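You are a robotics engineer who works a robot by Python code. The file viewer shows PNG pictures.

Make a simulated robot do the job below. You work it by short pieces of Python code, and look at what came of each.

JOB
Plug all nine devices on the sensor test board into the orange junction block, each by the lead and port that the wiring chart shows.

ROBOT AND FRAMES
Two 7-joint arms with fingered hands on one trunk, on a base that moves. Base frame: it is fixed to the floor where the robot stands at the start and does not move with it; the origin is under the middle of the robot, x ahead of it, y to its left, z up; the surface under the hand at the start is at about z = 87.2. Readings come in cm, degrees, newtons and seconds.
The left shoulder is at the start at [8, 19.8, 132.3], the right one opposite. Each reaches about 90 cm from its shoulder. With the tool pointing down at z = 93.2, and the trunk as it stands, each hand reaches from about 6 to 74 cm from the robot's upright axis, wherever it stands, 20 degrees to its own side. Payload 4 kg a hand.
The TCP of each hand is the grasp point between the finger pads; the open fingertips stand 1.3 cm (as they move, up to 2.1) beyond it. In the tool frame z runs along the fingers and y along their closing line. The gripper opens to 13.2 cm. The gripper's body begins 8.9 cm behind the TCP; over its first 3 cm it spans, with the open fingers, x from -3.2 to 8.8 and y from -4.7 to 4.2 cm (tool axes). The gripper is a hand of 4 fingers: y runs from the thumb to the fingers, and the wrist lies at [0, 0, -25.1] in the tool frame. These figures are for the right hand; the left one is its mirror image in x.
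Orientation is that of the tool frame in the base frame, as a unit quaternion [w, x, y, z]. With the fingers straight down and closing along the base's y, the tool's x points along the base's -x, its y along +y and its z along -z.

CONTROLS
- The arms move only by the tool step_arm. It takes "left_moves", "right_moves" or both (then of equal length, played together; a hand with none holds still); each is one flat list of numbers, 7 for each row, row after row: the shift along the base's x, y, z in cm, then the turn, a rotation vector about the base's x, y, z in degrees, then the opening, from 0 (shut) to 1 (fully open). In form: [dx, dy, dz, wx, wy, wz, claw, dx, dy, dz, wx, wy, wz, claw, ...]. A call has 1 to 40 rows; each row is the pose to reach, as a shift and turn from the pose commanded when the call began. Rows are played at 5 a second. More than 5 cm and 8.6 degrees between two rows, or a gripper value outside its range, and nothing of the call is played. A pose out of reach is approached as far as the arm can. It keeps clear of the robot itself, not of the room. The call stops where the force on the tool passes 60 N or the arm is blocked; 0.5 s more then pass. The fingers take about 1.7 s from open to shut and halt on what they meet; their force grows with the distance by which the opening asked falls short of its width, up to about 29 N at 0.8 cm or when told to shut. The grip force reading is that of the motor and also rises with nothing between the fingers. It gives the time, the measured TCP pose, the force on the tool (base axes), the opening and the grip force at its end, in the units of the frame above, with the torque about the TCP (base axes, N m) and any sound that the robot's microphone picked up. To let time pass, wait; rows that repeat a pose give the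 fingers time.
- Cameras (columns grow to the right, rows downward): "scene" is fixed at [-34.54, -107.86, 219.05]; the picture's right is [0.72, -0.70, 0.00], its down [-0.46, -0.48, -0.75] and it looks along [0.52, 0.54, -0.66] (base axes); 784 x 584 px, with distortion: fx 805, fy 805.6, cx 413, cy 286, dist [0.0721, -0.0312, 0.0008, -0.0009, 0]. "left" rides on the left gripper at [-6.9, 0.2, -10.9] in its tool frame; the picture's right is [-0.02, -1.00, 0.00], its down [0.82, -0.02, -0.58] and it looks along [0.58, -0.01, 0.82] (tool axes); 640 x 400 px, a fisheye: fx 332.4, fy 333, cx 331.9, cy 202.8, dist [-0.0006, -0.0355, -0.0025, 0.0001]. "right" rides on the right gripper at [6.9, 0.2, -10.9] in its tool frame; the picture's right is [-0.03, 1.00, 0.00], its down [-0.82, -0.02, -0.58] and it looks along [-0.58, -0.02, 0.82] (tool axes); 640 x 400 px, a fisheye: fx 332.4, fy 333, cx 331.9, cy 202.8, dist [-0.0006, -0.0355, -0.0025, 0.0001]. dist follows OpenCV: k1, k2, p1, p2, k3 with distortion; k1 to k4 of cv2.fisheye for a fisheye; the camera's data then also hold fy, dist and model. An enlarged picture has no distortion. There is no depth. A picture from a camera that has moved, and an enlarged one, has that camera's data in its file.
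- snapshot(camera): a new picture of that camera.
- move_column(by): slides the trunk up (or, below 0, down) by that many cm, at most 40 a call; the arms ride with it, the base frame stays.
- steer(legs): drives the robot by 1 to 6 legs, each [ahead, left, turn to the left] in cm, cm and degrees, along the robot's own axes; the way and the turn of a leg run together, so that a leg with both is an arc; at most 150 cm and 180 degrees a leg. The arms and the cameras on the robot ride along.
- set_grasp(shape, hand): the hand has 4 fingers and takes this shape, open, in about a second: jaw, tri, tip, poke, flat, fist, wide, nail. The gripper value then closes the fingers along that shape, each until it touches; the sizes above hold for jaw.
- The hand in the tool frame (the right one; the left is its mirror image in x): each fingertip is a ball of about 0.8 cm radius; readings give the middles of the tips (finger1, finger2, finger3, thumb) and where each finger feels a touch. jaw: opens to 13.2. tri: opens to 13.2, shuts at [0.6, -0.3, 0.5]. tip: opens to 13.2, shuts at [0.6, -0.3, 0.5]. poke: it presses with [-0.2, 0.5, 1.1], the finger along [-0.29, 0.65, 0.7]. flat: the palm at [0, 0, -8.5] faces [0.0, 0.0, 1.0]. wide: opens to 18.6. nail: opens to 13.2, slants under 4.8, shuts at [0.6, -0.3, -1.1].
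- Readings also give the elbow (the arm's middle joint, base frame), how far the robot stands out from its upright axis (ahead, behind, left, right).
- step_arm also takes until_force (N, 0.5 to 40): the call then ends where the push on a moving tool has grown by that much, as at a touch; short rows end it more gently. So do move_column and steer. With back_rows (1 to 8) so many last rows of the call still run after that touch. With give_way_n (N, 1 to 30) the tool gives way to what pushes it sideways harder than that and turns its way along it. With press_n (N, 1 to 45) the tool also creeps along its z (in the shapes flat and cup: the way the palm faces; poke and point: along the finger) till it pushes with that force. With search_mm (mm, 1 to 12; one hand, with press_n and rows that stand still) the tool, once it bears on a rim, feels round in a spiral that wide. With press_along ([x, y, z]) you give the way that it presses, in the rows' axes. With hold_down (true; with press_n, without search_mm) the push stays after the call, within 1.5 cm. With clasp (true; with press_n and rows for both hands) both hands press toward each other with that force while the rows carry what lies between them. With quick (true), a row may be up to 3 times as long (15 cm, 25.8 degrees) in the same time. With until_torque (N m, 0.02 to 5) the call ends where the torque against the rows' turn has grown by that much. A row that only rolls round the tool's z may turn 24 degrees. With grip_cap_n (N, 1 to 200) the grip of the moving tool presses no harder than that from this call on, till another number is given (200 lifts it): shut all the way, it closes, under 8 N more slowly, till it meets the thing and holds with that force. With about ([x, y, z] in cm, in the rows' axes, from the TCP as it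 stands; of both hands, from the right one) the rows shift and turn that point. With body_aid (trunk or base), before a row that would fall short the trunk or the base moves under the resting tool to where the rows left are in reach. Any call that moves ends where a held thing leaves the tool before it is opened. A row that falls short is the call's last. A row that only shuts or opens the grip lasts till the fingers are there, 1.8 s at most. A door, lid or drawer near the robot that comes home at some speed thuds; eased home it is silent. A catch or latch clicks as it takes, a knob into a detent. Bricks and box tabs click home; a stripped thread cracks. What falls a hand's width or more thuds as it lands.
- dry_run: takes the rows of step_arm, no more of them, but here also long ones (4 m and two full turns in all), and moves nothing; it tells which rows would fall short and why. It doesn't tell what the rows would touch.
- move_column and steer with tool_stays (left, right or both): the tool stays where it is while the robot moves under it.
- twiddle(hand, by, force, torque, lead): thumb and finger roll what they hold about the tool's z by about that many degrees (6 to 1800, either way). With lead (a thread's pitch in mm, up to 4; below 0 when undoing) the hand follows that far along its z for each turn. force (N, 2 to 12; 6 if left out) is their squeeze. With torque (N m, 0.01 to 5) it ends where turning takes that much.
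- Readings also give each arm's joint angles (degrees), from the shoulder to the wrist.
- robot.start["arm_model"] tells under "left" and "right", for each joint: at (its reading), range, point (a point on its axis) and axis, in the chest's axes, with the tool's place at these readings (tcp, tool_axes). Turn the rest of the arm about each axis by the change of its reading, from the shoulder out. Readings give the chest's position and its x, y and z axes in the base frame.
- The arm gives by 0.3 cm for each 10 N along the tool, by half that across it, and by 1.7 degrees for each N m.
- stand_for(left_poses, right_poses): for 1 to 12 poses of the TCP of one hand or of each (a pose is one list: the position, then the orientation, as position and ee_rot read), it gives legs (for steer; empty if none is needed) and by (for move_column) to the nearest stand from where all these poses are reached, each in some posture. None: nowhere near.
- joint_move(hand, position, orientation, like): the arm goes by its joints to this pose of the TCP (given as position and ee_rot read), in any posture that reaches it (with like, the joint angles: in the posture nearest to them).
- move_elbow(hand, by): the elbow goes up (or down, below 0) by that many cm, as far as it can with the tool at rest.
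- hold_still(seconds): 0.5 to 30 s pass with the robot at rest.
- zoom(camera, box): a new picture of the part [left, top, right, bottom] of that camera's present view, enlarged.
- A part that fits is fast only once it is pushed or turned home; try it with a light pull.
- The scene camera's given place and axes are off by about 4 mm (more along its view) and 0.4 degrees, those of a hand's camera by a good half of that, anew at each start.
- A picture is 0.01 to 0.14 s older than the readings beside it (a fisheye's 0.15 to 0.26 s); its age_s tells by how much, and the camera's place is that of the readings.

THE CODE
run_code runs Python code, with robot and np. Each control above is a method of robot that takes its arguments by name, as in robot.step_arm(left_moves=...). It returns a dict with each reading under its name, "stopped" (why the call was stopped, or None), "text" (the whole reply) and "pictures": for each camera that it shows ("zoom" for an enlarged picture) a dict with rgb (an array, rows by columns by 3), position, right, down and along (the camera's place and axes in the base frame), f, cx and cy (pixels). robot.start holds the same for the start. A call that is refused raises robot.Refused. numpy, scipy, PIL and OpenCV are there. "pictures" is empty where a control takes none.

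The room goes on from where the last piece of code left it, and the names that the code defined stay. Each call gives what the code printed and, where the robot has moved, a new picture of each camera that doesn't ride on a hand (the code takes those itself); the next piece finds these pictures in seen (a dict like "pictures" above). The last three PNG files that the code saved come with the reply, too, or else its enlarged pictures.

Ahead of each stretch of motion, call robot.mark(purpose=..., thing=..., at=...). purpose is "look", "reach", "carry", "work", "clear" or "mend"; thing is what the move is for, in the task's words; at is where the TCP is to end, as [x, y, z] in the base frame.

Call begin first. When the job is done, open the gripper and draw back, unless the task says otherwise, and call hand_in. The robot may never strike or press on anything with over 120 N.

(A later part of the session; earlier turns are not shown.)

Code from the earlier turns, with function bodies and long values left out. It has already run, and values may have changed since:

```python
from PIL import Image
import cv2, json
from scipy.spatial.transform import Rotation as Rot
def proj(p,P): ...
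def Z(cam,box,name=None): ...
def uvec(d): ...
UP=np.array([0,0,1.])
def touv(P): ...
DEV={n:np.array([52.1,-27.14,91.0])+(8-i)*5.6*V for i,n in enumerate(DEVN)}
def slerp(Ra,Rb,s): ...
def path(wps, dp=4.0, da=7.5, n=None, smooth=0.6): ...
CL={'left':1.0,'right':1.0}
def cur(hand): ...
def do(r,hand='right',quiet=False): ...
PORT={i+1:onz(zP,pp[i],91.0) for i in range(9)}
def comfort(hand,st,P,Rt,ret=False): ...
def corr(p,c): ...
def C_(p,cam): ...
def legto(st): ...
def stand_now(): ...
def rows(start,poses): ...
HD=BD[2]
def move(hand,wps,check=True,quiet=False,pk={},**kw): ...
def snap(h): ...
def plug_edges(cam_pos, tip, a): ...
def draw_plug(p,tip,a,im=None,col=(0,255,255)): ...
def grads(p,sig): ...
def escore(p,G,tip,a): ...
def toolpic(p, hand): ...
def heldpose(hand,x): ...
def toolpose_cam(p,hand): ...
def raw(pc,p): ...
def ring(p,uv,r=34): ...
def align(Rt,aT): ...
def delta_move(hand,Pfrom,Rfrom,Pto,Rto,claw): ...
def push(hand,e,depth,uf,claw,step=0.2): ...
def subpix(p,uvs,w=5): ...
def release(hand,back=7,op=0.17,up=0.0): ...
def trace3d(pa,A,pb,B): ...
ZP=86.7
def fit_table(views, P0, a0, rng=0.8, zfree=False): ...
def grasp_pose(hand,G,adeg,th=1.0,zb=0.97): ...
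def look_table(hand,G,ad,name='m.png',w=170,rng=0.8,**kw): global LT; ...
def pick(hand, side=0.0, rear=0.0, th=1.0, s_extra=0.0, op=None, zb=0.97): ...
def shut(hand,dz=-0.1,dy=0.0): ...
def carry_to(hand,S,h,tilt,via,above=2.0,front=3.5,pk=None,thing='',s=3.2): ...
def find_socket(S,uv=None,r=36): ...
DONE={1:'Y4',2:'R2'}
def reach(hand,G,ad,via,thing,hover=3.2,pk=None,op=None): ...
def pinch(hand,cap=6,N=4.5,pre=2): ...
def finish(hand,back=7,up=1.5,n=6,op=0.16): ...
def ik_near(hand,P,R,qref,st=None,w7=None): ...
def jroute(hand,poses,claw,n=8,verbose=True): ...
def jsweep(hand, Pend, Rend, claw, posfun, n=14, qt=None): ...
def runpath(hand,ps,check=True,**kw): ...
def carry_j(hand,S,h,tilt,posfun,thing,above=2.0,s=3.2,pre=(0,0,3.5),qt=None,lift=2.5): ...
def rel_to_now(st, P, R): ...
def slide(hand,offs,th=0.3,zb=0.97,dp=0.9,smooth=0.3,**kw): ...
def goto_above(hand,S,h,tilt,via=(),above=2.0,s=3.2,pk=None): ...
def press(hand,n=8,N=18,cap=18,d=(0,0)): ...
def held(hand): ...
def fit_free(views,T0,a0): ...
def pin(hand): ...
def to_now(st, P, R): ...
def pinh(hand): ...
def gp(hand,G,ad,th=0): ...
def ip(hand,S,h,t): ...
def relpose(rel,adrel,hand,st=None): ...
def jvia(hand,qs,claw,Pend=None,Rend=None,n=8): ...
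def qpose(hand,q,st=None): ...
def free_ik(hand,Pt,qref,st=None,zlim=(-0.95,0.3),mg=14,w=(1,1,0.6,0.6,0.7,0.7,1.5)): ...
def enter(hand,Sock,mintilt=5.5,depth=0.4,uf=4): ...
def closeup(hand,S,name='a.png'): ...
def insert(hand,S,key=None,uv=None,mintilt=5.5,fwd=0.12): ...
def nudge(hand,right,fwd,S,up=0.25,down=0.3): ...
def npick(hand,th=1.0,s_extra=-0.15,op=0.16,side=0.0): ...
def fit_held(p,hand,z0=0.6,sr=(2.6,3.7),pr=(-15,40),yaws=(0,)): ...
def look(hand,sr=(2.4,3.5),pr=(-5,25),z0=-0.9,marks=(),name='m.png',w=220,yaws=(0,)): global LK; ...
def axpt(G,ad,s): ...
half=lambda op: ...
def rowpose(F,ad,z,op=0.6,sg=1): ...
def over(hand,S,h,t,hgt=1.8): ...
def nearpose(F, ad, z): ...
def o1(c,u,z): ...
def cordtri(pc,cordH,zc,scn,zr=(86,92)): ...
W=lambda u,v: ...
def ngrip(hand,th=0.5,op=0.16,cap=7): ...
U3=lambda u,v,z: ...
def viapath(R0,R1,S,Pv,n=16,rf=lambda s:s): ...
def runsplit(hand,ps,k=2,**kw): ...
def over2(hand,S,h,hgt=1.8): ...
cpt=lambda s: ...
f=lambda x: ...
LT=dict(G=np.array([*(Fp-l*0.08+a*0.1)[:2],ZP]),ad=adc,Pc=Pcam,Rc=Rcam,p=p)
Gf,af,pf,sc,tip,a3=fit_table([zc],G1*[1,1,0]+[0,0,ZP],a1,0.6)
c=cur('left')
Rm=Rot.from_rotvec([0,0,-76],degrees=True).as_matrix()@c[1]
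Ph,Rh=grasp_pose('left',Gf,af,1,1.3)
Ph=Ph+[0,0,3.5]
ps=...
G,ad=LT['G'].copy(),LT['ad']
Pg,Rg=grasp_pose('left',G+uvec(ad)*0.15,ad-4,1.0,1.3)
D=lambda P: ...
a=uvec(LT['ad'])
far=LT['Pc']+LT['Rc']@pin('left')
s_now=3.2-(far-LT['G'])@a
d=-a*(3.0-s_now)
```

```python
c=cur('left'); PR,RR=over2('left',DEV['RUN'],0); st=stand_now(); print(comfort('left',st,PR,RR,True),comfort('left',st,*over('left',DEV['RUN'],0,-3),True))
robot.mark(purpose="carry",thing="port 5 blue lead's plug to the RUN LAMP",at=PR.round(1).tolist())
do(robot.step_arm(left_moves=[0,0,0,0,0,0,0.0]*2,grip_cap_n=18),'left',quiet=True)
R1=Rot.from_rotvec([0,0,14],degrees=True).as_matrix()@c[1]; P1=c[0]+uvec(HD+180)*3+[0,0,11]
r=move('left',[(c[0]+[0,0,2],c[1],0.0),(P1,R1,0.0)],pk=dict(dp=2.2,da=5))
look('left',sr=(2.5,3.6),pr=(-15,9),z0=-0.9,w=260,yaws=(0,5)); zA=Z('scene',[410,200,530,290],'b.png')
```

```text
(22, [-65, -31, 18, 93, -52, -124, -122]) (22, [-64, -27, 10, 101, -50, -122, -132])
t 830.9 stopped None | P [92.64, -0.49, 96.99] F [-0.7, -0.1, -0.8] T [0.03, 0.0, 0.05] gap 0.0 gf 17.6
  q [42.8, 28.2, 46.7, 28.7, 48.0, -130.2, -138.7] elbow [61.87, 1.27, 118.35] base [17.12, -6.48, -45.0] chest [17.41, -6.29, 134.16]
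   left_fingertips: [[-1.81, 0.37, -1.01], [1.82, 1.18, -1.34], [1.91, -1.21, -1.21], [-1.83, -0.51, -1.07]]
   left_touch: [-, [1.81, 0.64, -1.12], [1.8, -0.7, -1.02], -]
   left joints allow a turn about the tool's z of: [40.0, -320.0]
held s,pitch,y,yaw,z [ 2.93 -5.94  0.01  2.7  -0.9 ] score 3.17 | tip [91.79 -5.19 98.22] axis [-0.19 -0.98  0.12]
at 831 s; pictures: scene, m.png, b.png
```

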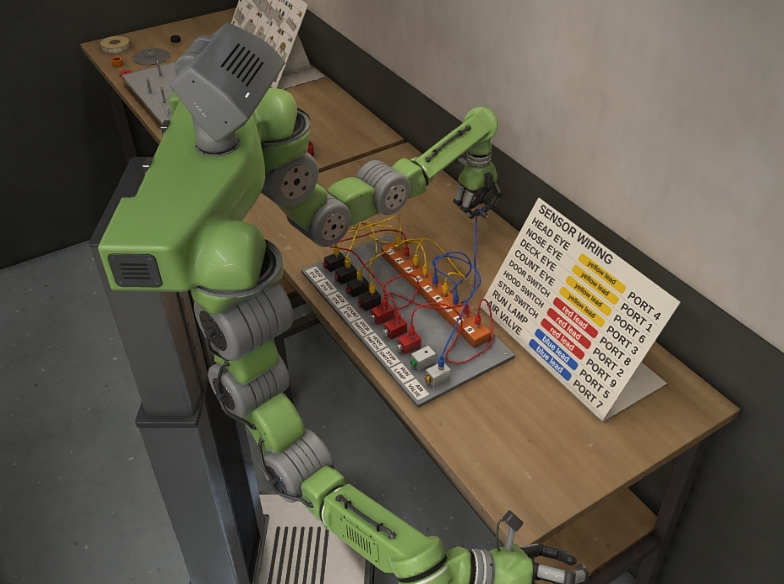

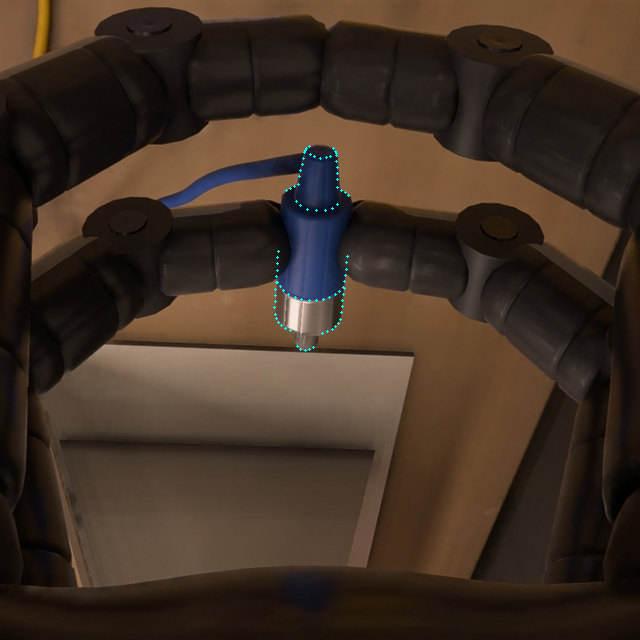

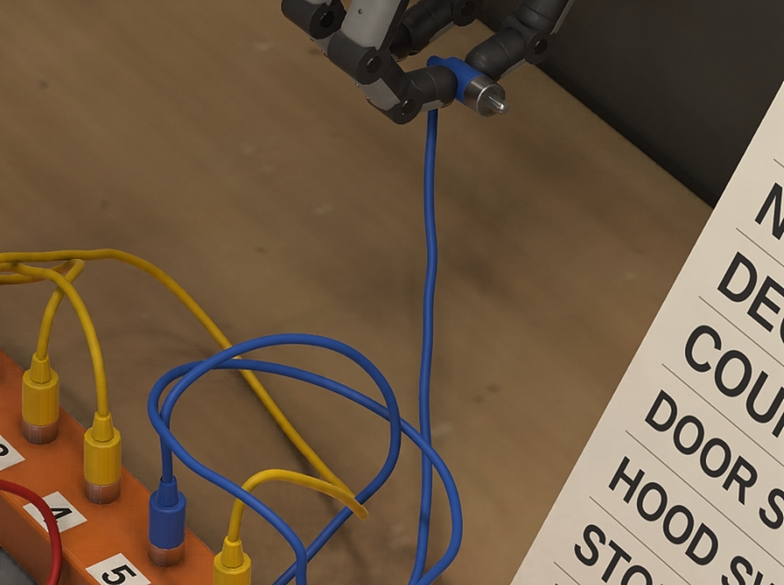

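```python
PR,RR=over('left',DEV['RUN'],0,-2); qt=np.array(comfort('left',stand_now(),PR,RR,True)[1],float)
c=cur('left'); Ppre=PR-uvec(HD)*2.5+UP*4.0
for via in ([(U3(39,70,106),0.2),(U3(28,60,112),0.48),(U3(15,47.5,108),0.85)],):
    w=jsweep('left',Ppre,RR,0.0,via,n=20,qt=qt)
    ps=path([c]+w+[(PR,RR,0.0)],dp=3.0,da=7); d=robot.dry_run(left_moves=rows(c,ps))['text']; print(len(ps),d)
print([(touv(P).round(0).tolist(),R[:,2].round(1).tolist(),R[:,0].round(1).tolist()) for P,R,_ in ps[::2]])
```

```text
q [  42.8   28.2   46.7   28.7   48.  -130.2 -138.7] -> [ -64.  -31.   16.   99.  -49. -122. -132.]
24 every row is in reach
left fingertips at the last pose, as now bent (base frame): [[53.4, -21.6, 98.4], [53.4, -20.8, 94.8], [53.0, -23.2, 94.8], [53.2, -22.5, 98.4]]
[([45.0, 74.0, 98.0], [-0.0, 0.0, -1.0], [-0.2, -1.0, -0.0]), ([42.0, 72.0, 102.0], [0.0, 0.2, -1.0], [-0.3, -0.9, -0.2]), ([39.0, 70.0, 106.0], [0.1, 0.3, -1.0], [-0.4, -0.9, -0.3]), ([35.0, 66.0, 108.0], [0.2, 0.4, -0.9], [-0.5, -0.7, -0.4]), ([31.0, 63.0, 110.0], [0.3, 0.5, -0.8], [-0.5, -0.6, -0.6]), ([27.0, 59.0, 112.0], [0.5, 0.5, -0.7], [-0.6, -0.4, -0.7]), ([24.0, 56.0, 111.0], [0.7, 0.5, -0.6], [-0.5, -0.3, -0.8]), ([20.0, 53.0, 110.0], [0.8, 0.4, -0.4], [-0.4, -0.1, -0.9]), ([17.0, 50.0, 109.0], [0.9, 0.2, -0.3], [-0.3, -0.1, -0.9]), ([14.0, 47.0, 107.0], [1.0, 0.1, -0.2], [-0.2, 0.0, -1.0]), ([11.0, 46.0, 103.0], [1.0, -0.1, -0.0], [-0.0, 0.0, -1.0]), ([12.0, 46.0, 98.0], [1.0, -0.2, 0.0], [0.0, -0.0, -1.0])]
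at 831 s; pictures: scene
```

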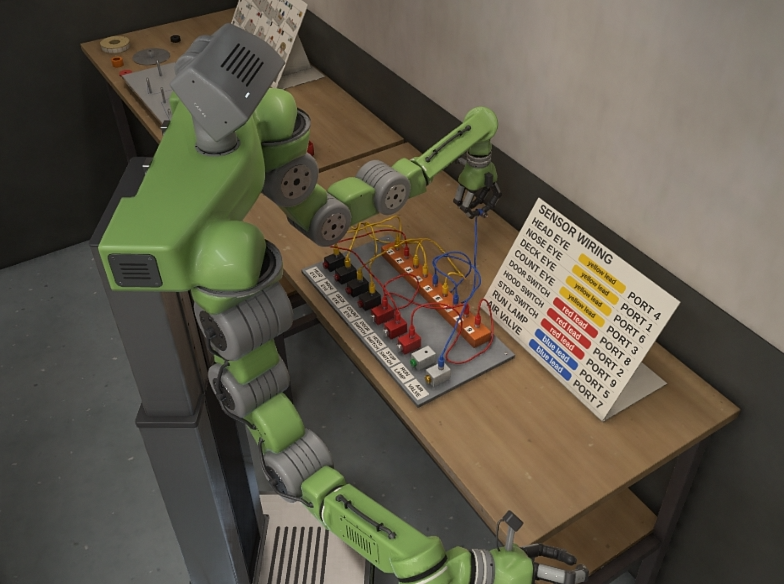

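```python
r=runpath('left',ps)
look('left',sr=(2.5,3.6),pr=(-20,10),z0=-0.9,marks=[DEV['RUN']],yaws=(0,4)); zA=Z('scene',[360,230,540,365],'b.png')
```

```text
t 836.9 stopped None | P [54.39, -22.23, 96.75] F [-0.2, 0.4, -0.3] T [0.01, 0.01, 0.03] gap 0.0 gf 18.1
  q [-65.4, -49.9, 53.7, 72.7, -46.6, -123.9, -123.2] elbow [39.64, 9.66, 106.47] base [17.12, -6.48, -45.0] chest [17.24, -6.56, 133.9]
   left_fingertips: [[-1.81, 0.37, -1.01], [1.84, 1.21, -1.14], [1.8, -1.13, -1.1], [-1.83, -0.51, -1.07]]
   left_touch: [-, [1.89, 0.69, -0.98], [1.87, -0.61, -1.18], -]
   left joints allow a turn about the tool's z of: [50.0, -300.0]
held s,pitch,y,yaw,z [ 2.94 -3.04  0.    1.82 -0.89] score 2.9 | tip [ 53.48 -21.91  91.92] axis [-0.01  0.03 -1.  ]
at 837 s; pictures: scene, m.png, b.png
```

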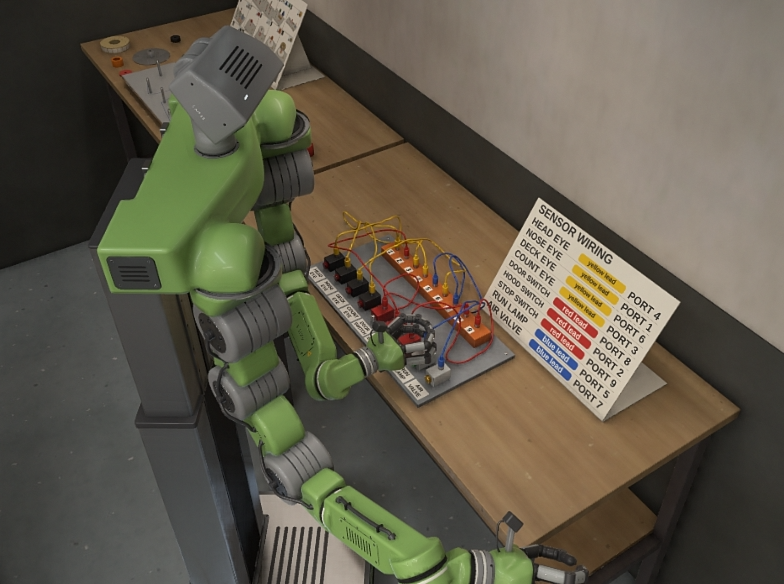

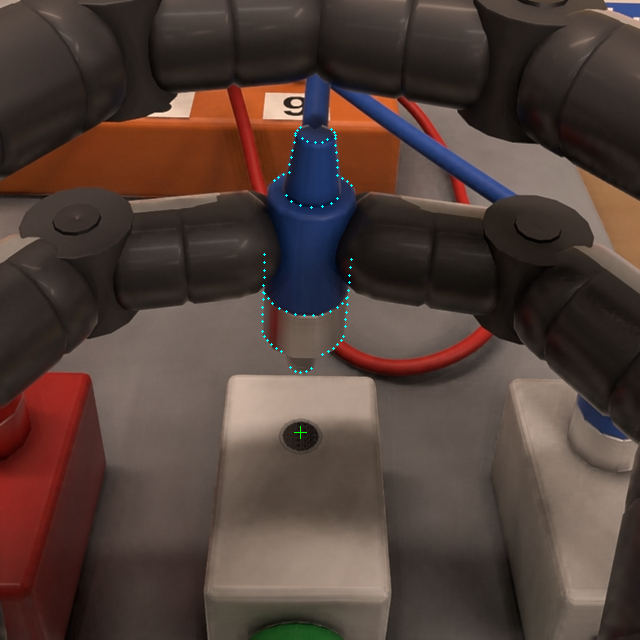

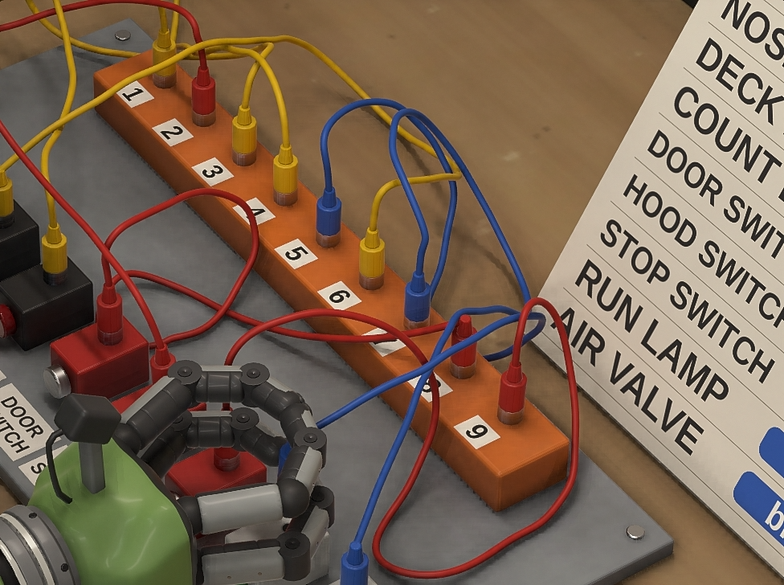

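```python
Sock=insert('left',DEV['RUN'],uv=(300,436),mintilt=-1.8)
```

```text
socket px [300. 436.] at [ 53.35 -21.9   90.22] off model [-0.08  0.02  0.  ]
tilt -3.0 height 1.7 lateral [-0.12  0.01]
t 839.3 stopped stopped in row 7 (left hand): the force on the tool changed by as much as was asked; the commanded pose now lies on the row's line, as far along as the tool got | P [54.25, -22.11, 94.73] F [-0.2, 0.0, -1.7] T [0.0, -0.05, 0.01] gap 0.0 gf 28.5
  q [-65.7, -47.4, 51.2, 70.0, -45.5, -124.3, -118.6] elbow [39.45, 9.68, 106.01] base [17.12, -6.49, -45.0] chest [17.26, -6.59, 133.89]
   left_fingertips: [[-1.81, 0.37, -1.01], [1.87, 1.17, -1.22], [1.78, -1.01, -1.37], [-1.8, -0.53, -1.08]]
   left_touch: [-, [1.86, 0.71, -1.02], [1.84, -0.63, -0.99], -]
   left joints allow a turn about the tool's z of: [60.0, -300.0]
   stopped in row 7 (left hand): the force on the tool changed by as much as was asked; the commanded pose now lies on the row's line, as far along as the tool got
held s,pitch,y,yaw,z [ 2.92  0.87  0.05  0.82 -0.94] score 2.82 | tip [ 53.67 -22.02  90.07] axis [ 0.04 -0.02 -1.  ]
at 839 s; pictures: scene, m1.png, a.png
```

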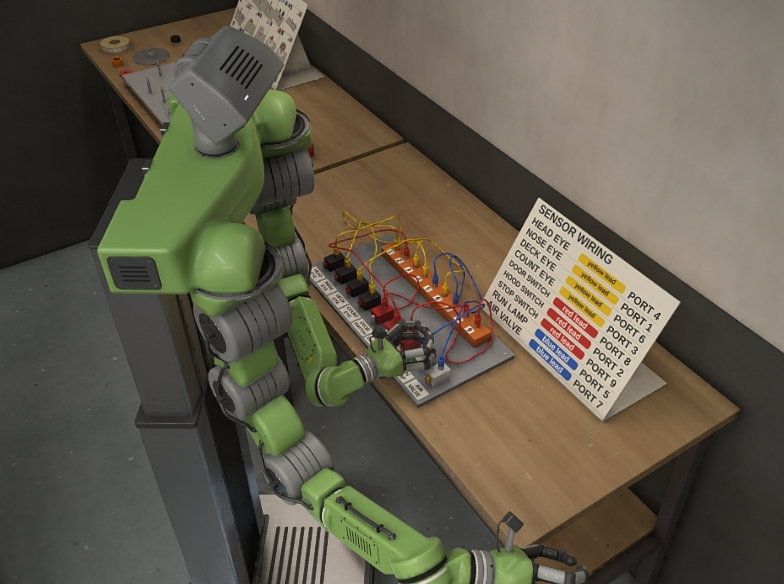

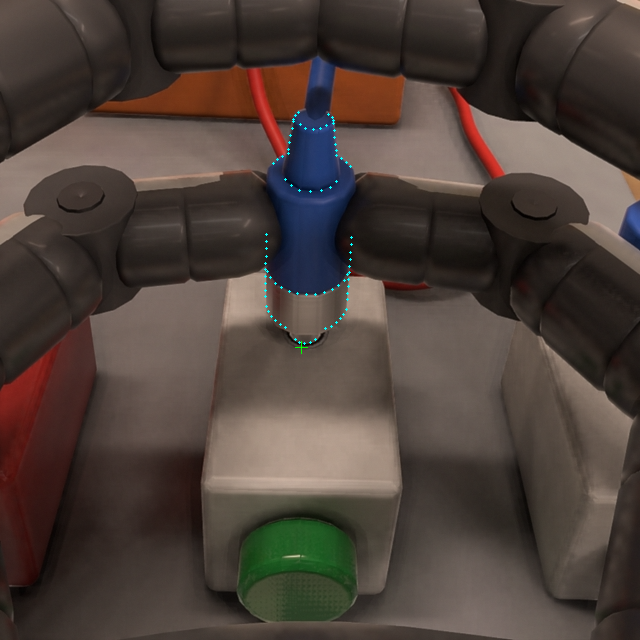

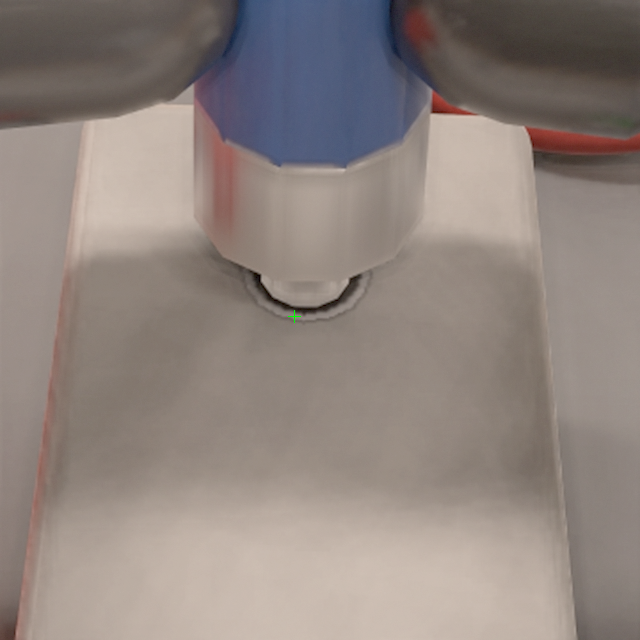

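```python
r=press('left',n=7,cap=200,d=(0.13,-0.05))
closeup('left',Sock+[0.25,-0.1,0])
```

```text
t 840.9 stopped None | P [54.24, -22.09, 93.96] F [0.1, 1.2, 16.3] T [0.14, 0.14, -0.01] gap 0.0 gf 29.1
  q [-65.2, -45.9, 50.1, 68.1, -46.1, -123.6, -117.6] elbow [39.33, 8.77, 105.63] base [17.12, -6.48, -44.9] chest [17.06, -6.23, 133.86]
   left_fingertips: [[-1.81, 0.37, -1.01], [1.83, 1.24, -1.2], [1.78, -1.01, -1.37], [-1.8, -0.53, -1.08]]
   left_touch: [-, [1.87, 0.77, -1.05], [1.69, -0.47, -1.03], -]
   left joints allow a turn about the tool's z of: [60.0, -290.0]
   heard: snap
went 0.77
at 841 s; pictures: scene, a.png
```

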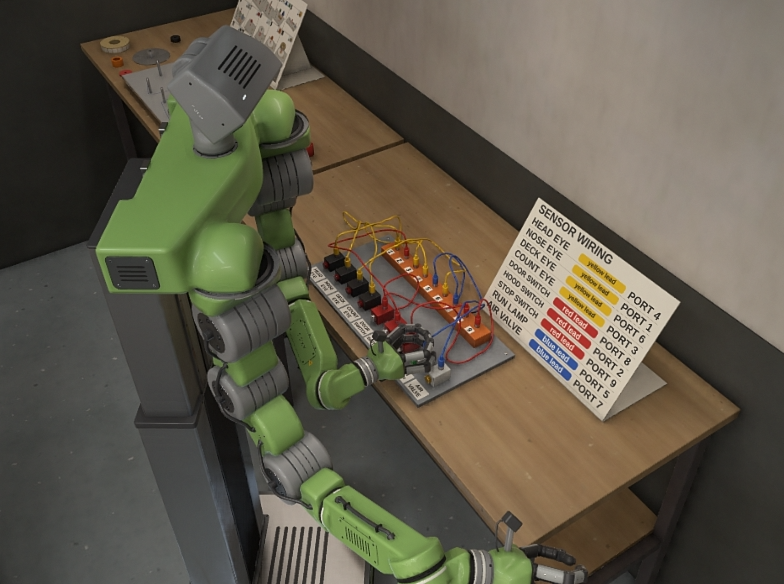

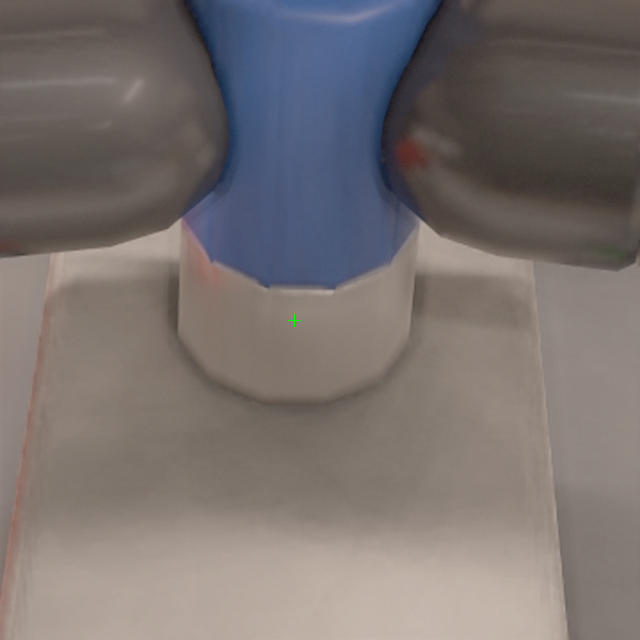

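```python
DONE['RUN']='B1'
release('left',back=6,op=0.13,up=1.5)
c=cur('left'); P1=c[0]+UP*9-uvec(HD)*2; R1=Rot.from_rotvec(uvec(HD+90)*12,degrees=True).as_matrix()@c[1]
ps=path([c,(c[0]+UP*4-uvec(HD)*1.5,slerp(c[1],R1,0.4),0.3),(P1,R1,0.8)],dp=2); print(robot.dry_run(left_moves=rows(c,ps))['text'])
p=snap('left'); Image.fromarray(cv2.resize(p['rgb'],(1280,800),interpolation=cv2.INTER_CUBIC)).save('a.png'); Z('scene',[370,230,510,335],'b.png'); Z('scene',[305,205,445,310],'c.png');
```

```text
t 842.5 stopped None | P [48.51, -21.12, 94.82] F [-1.2, -0.5, -0.5] T [0.0, 0.04, -0.02] gap 1.68 gf 0.1
  q [-80.6, -42.5, 47.8, 70.2, -21.9, -151.8, -99.7] elbow [40.46, 7.06, 105.16] base [17.12, -6.49, -45.0] chest [17.14, -6.53, 133.92]
   left_fingertips: [[-1.7, 1.61, -1.08], [1.78, 1.55, -1.04], [1.77, -1.76, -0.99], [-1.79, -1.66, -1.19]]
   left joints allow a turn about the tool's z of: [80.0, -280.0]
every row is in reach
left fingertips at the last pose, as now bent (base frame): [[46.1, -18.9, 105.6], [45.6, -18.9, 102.0], [45.0, -22.1, 102.1], [45.5, -22.0, 105.7]]
at 843 s; pictures: scene, a.png, b.png, c.png
```

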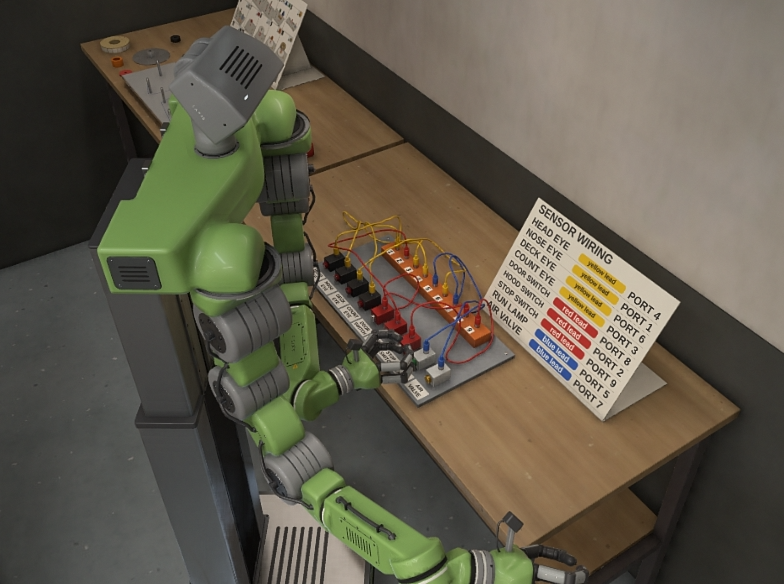

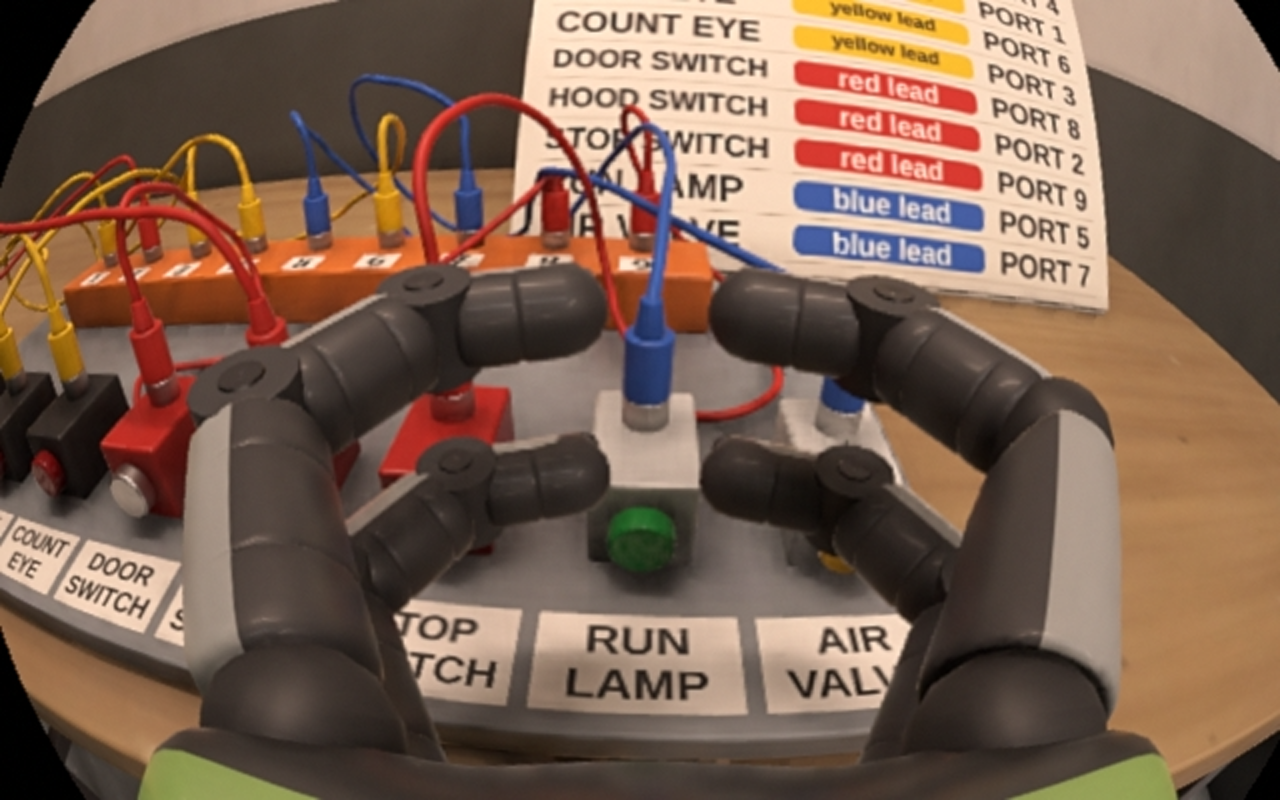

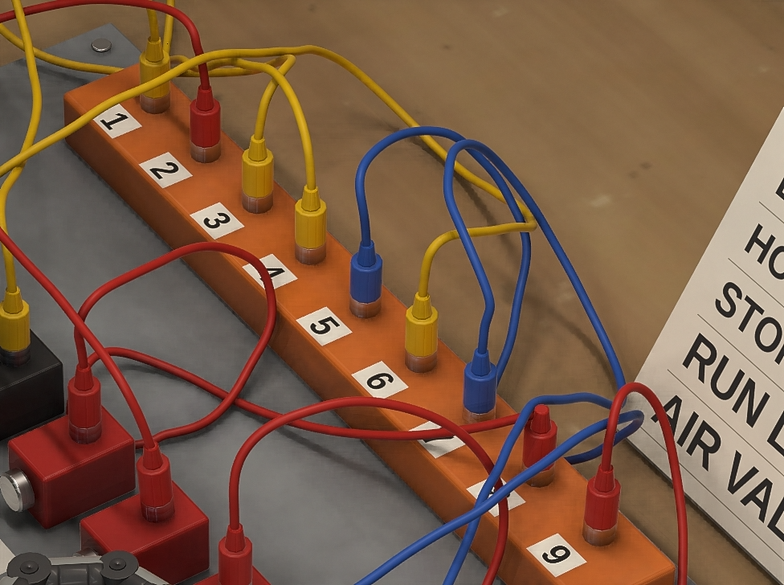

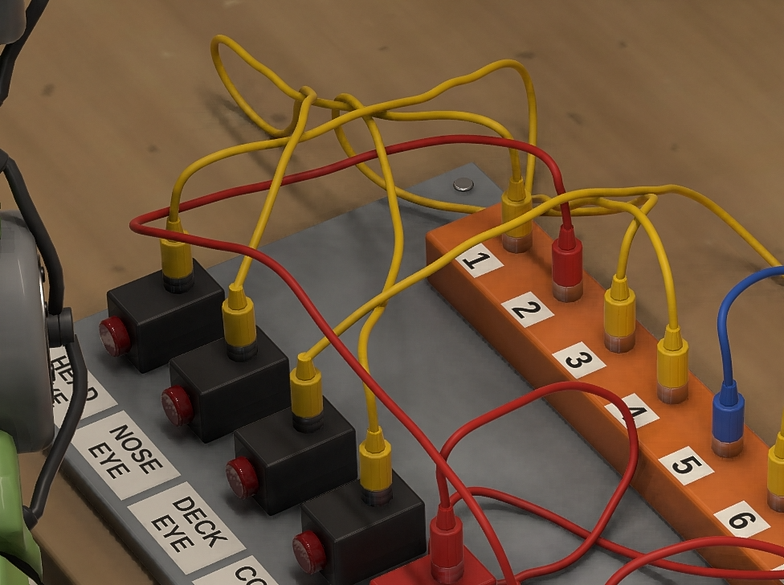

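```python
cR=cur('right'); n=len(ps); psR=[(cR[0]+UP*2.0*(i+1)/n,cR[1],0.16+(0.8-0.16)*(i+1)/n) for i in range(n)]
robot.mark(purpose="clear",thing="the wired test board",at=(P1-uvec(HD)*15).round(1).tolist())
r=do(robot.step_arm(left_moves=rows(c,ps),right_moves=rows(cR,psR)),'left'); CL['left']=CL['right']=0.8
s0=stand_now(); bk=-uvec(HD)*15
r=do(robot.steer(legs=[legto((s0[0]+bk[0],s0[1]+bk[1],s0[2],s0[3]))]),'left')
p=snap('left'); Image.fromarray(cv2.resize(p['rgb'],(1280,800),interpolation=cv2.INTER_CUBIC)).save('a.png'); Z('scene',[355,285,485,405],'b.png'); Z('scene',[295,190,535,410],'c.png');
```

```text
t 844.9 stopped None | P [46.51, -20.68, 103.78] F [-0.2, 0.0, -0.4] T [0.0, 0.02, 0.02] gap 10.36 gf 0.0
  q [-84.3, -60.1, 72.2, 79.2, -5.1, -164.0, -100.0] elbow [41.6, 7.97, 111.18] base [17.12, -6.48, -45.0] chest [17.17, -6.43, 134.97]
   left_fingertips: [[-1.8, 5.97, 0.6], [1.79, 6.04, 0.67], [1.82, -6.04, 0.5], [-1.77, -6.02, 0.42]]
   left joints allow a turn about the tool's z of: [70.0, -270.0]
   right joints allow a turn about the tool's z of: [180.0, -190.0]
t 846.8 stopped None | P [31.7, -17.92, 103.82] F [-0.1, 0.1, 0.4] T [0.0, -0.01, 0.02] gap 10.53 gf 0.1
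  q [-84.3, -60.1, 72.2, 79.2, -5.0, -164.0, -100.0] elbow [26.87, 10.56, 110.67] base [2.29, -3.51, -45.1] chest [2.27, -3.72, 135.15]
   left_fingertips: [[-1.8, 5.97, 0.6], [1.79, 6.12, 0.57], [1.82, -6.04, 0.5], [-1.77, -6.02, 0.42]]
at 847 s; pictures: scene, a.png, b.png, c.png
```

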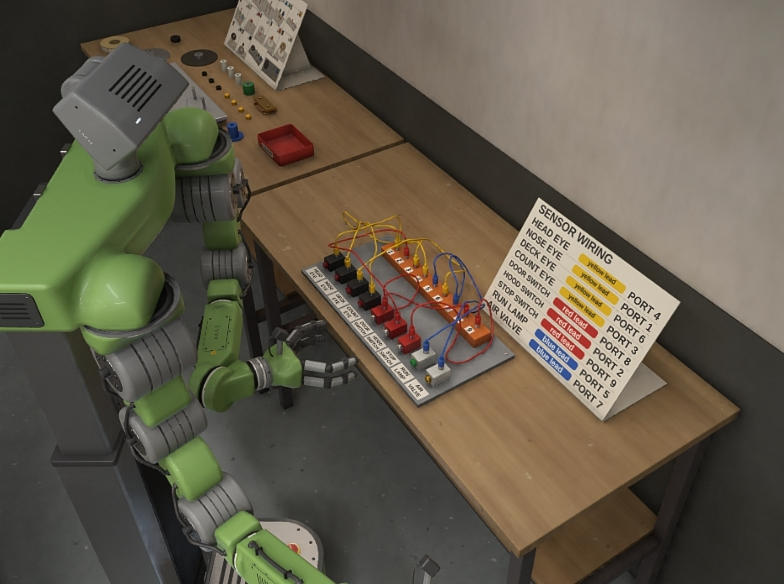

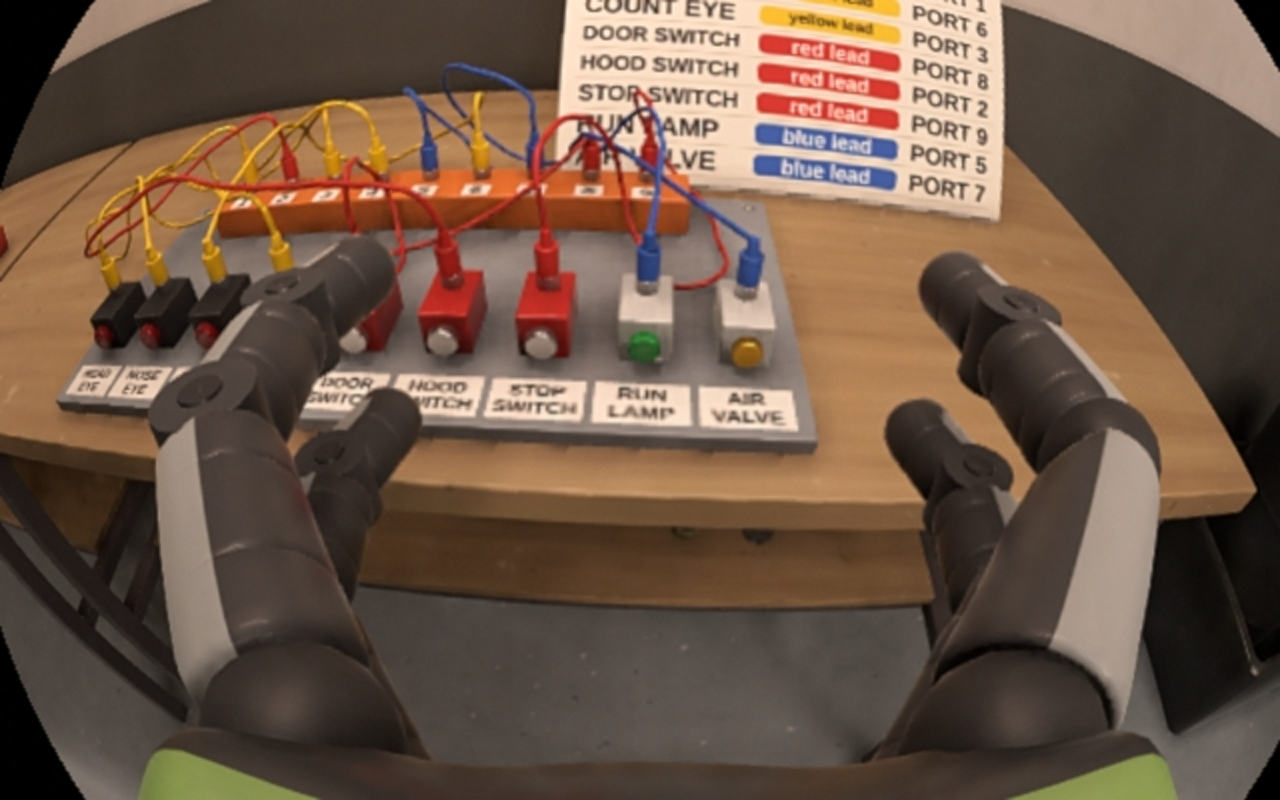

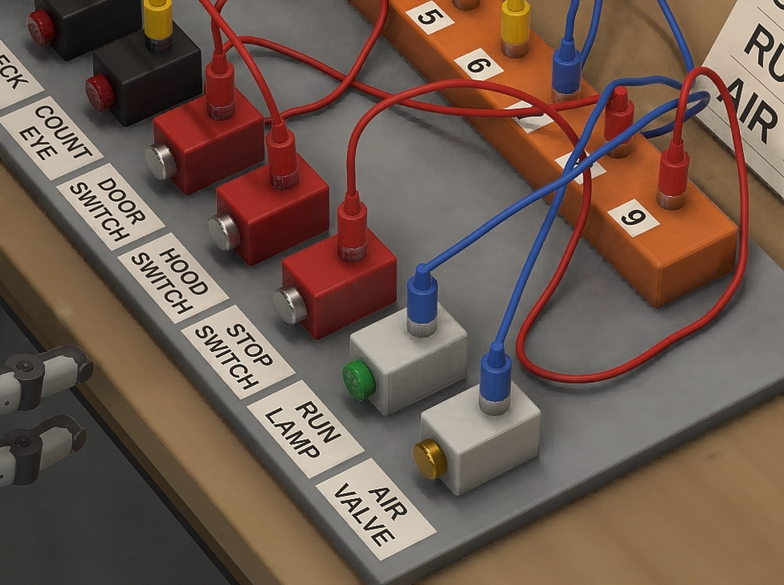

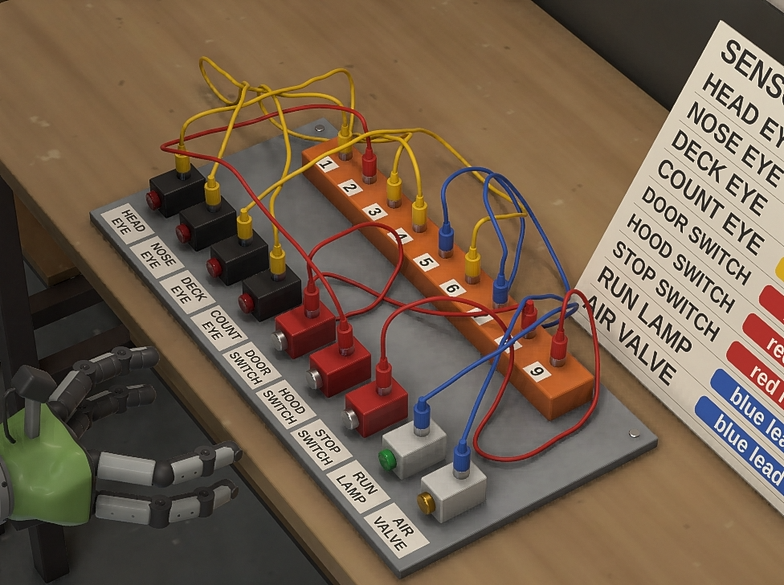

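```python
sp=snap('scene'); sc_=C_(sp,'scene'); tiles=[]
for k,S in list(DEV.items())+[(i,PORT[i]) for i in range(1,10)]:
    uv=proj(sc_,S+[0,0,1.3])[0]; z_=Z('scene',[uv[0]-16,uv[1]-12,uv[0]+16,uv[1]+12])
    im=(255*(z_['rgb']/255.)**0.7).astype(np.uint8); H,W_=im.shape[:2]; im=cv2.resize(im[:,W_//2-H//3:W_//2+H//3],(200,300),interpolation=cv2.INTER_AREA).copy()
    cv2.putText(im,str(k),(4,20),cv2.FONT_HERSHEY_SIMPLEX,0.7,(255,255,255),2); tiles.append(im)
Image.fromarray(np.vstack([np.hstack(tiles[:9]),np.hstack(tiles[9:])])).save('a.png')
Z('scene',[470,195,700,425],'b.png')
s0=robot.start['pictures']['scene']['rgb']; Image.fromarray(np.hstack([s0,sp['rgb']])).save('c.png')
```

```text
at 847 s; pictures: a.png, b.png, c.png
```

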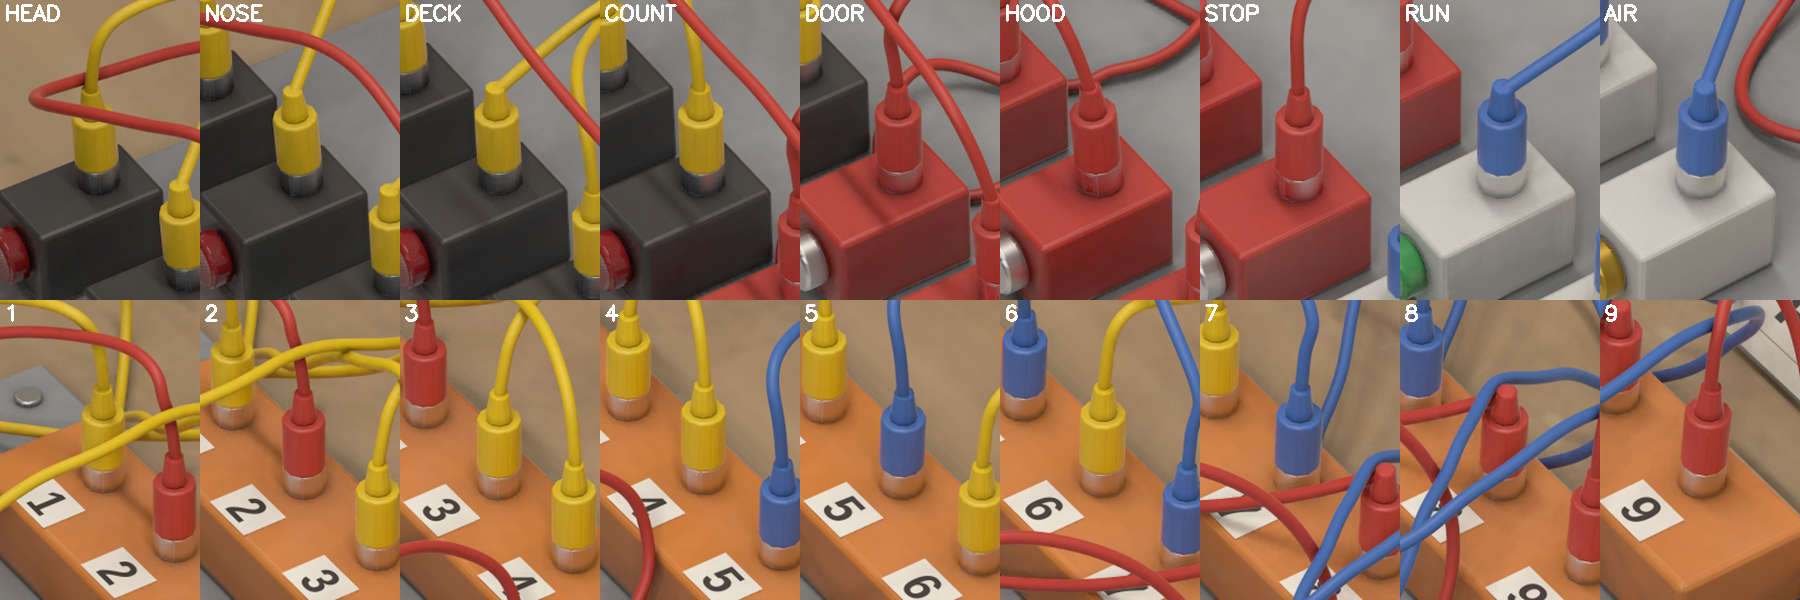

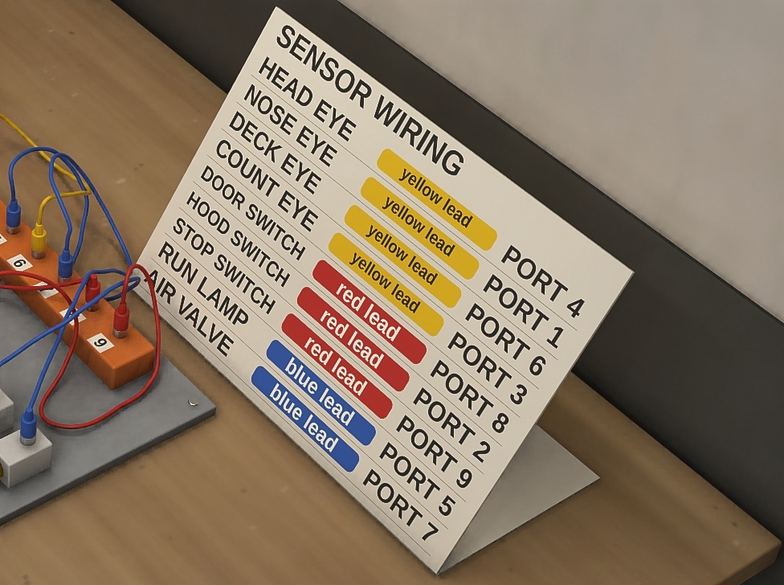

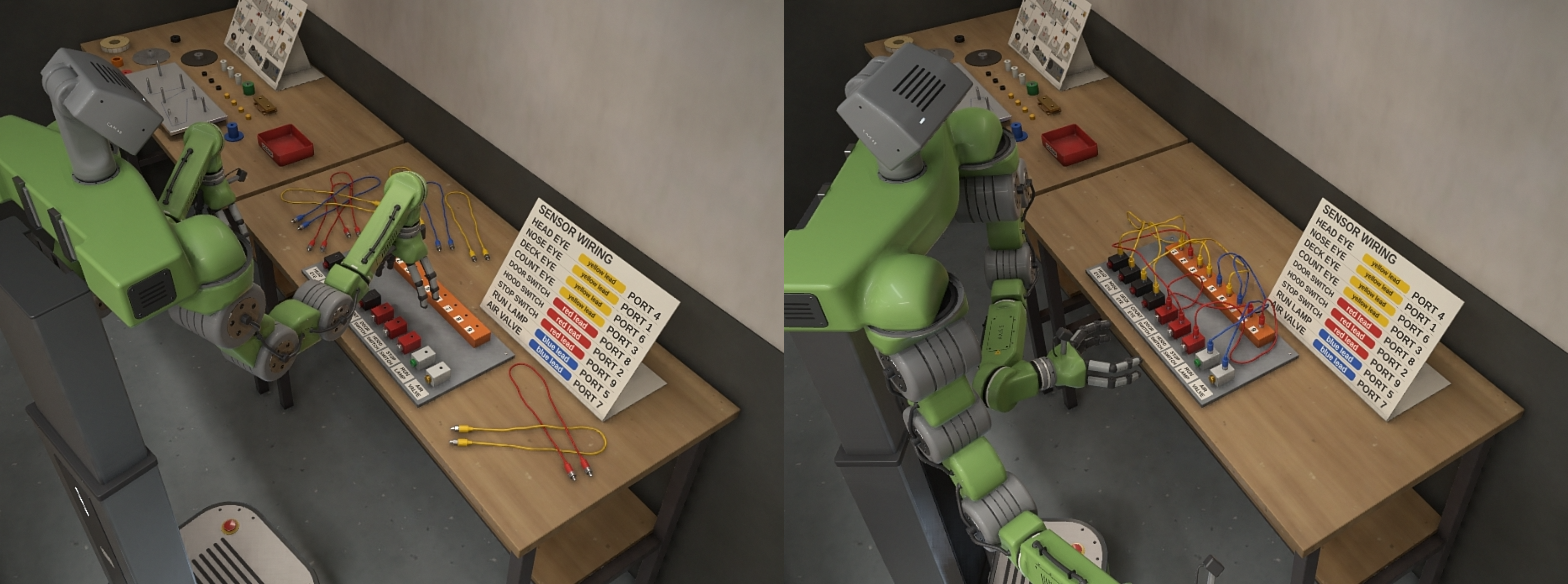

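Request:
hand_in()

```text
Handed in.
```

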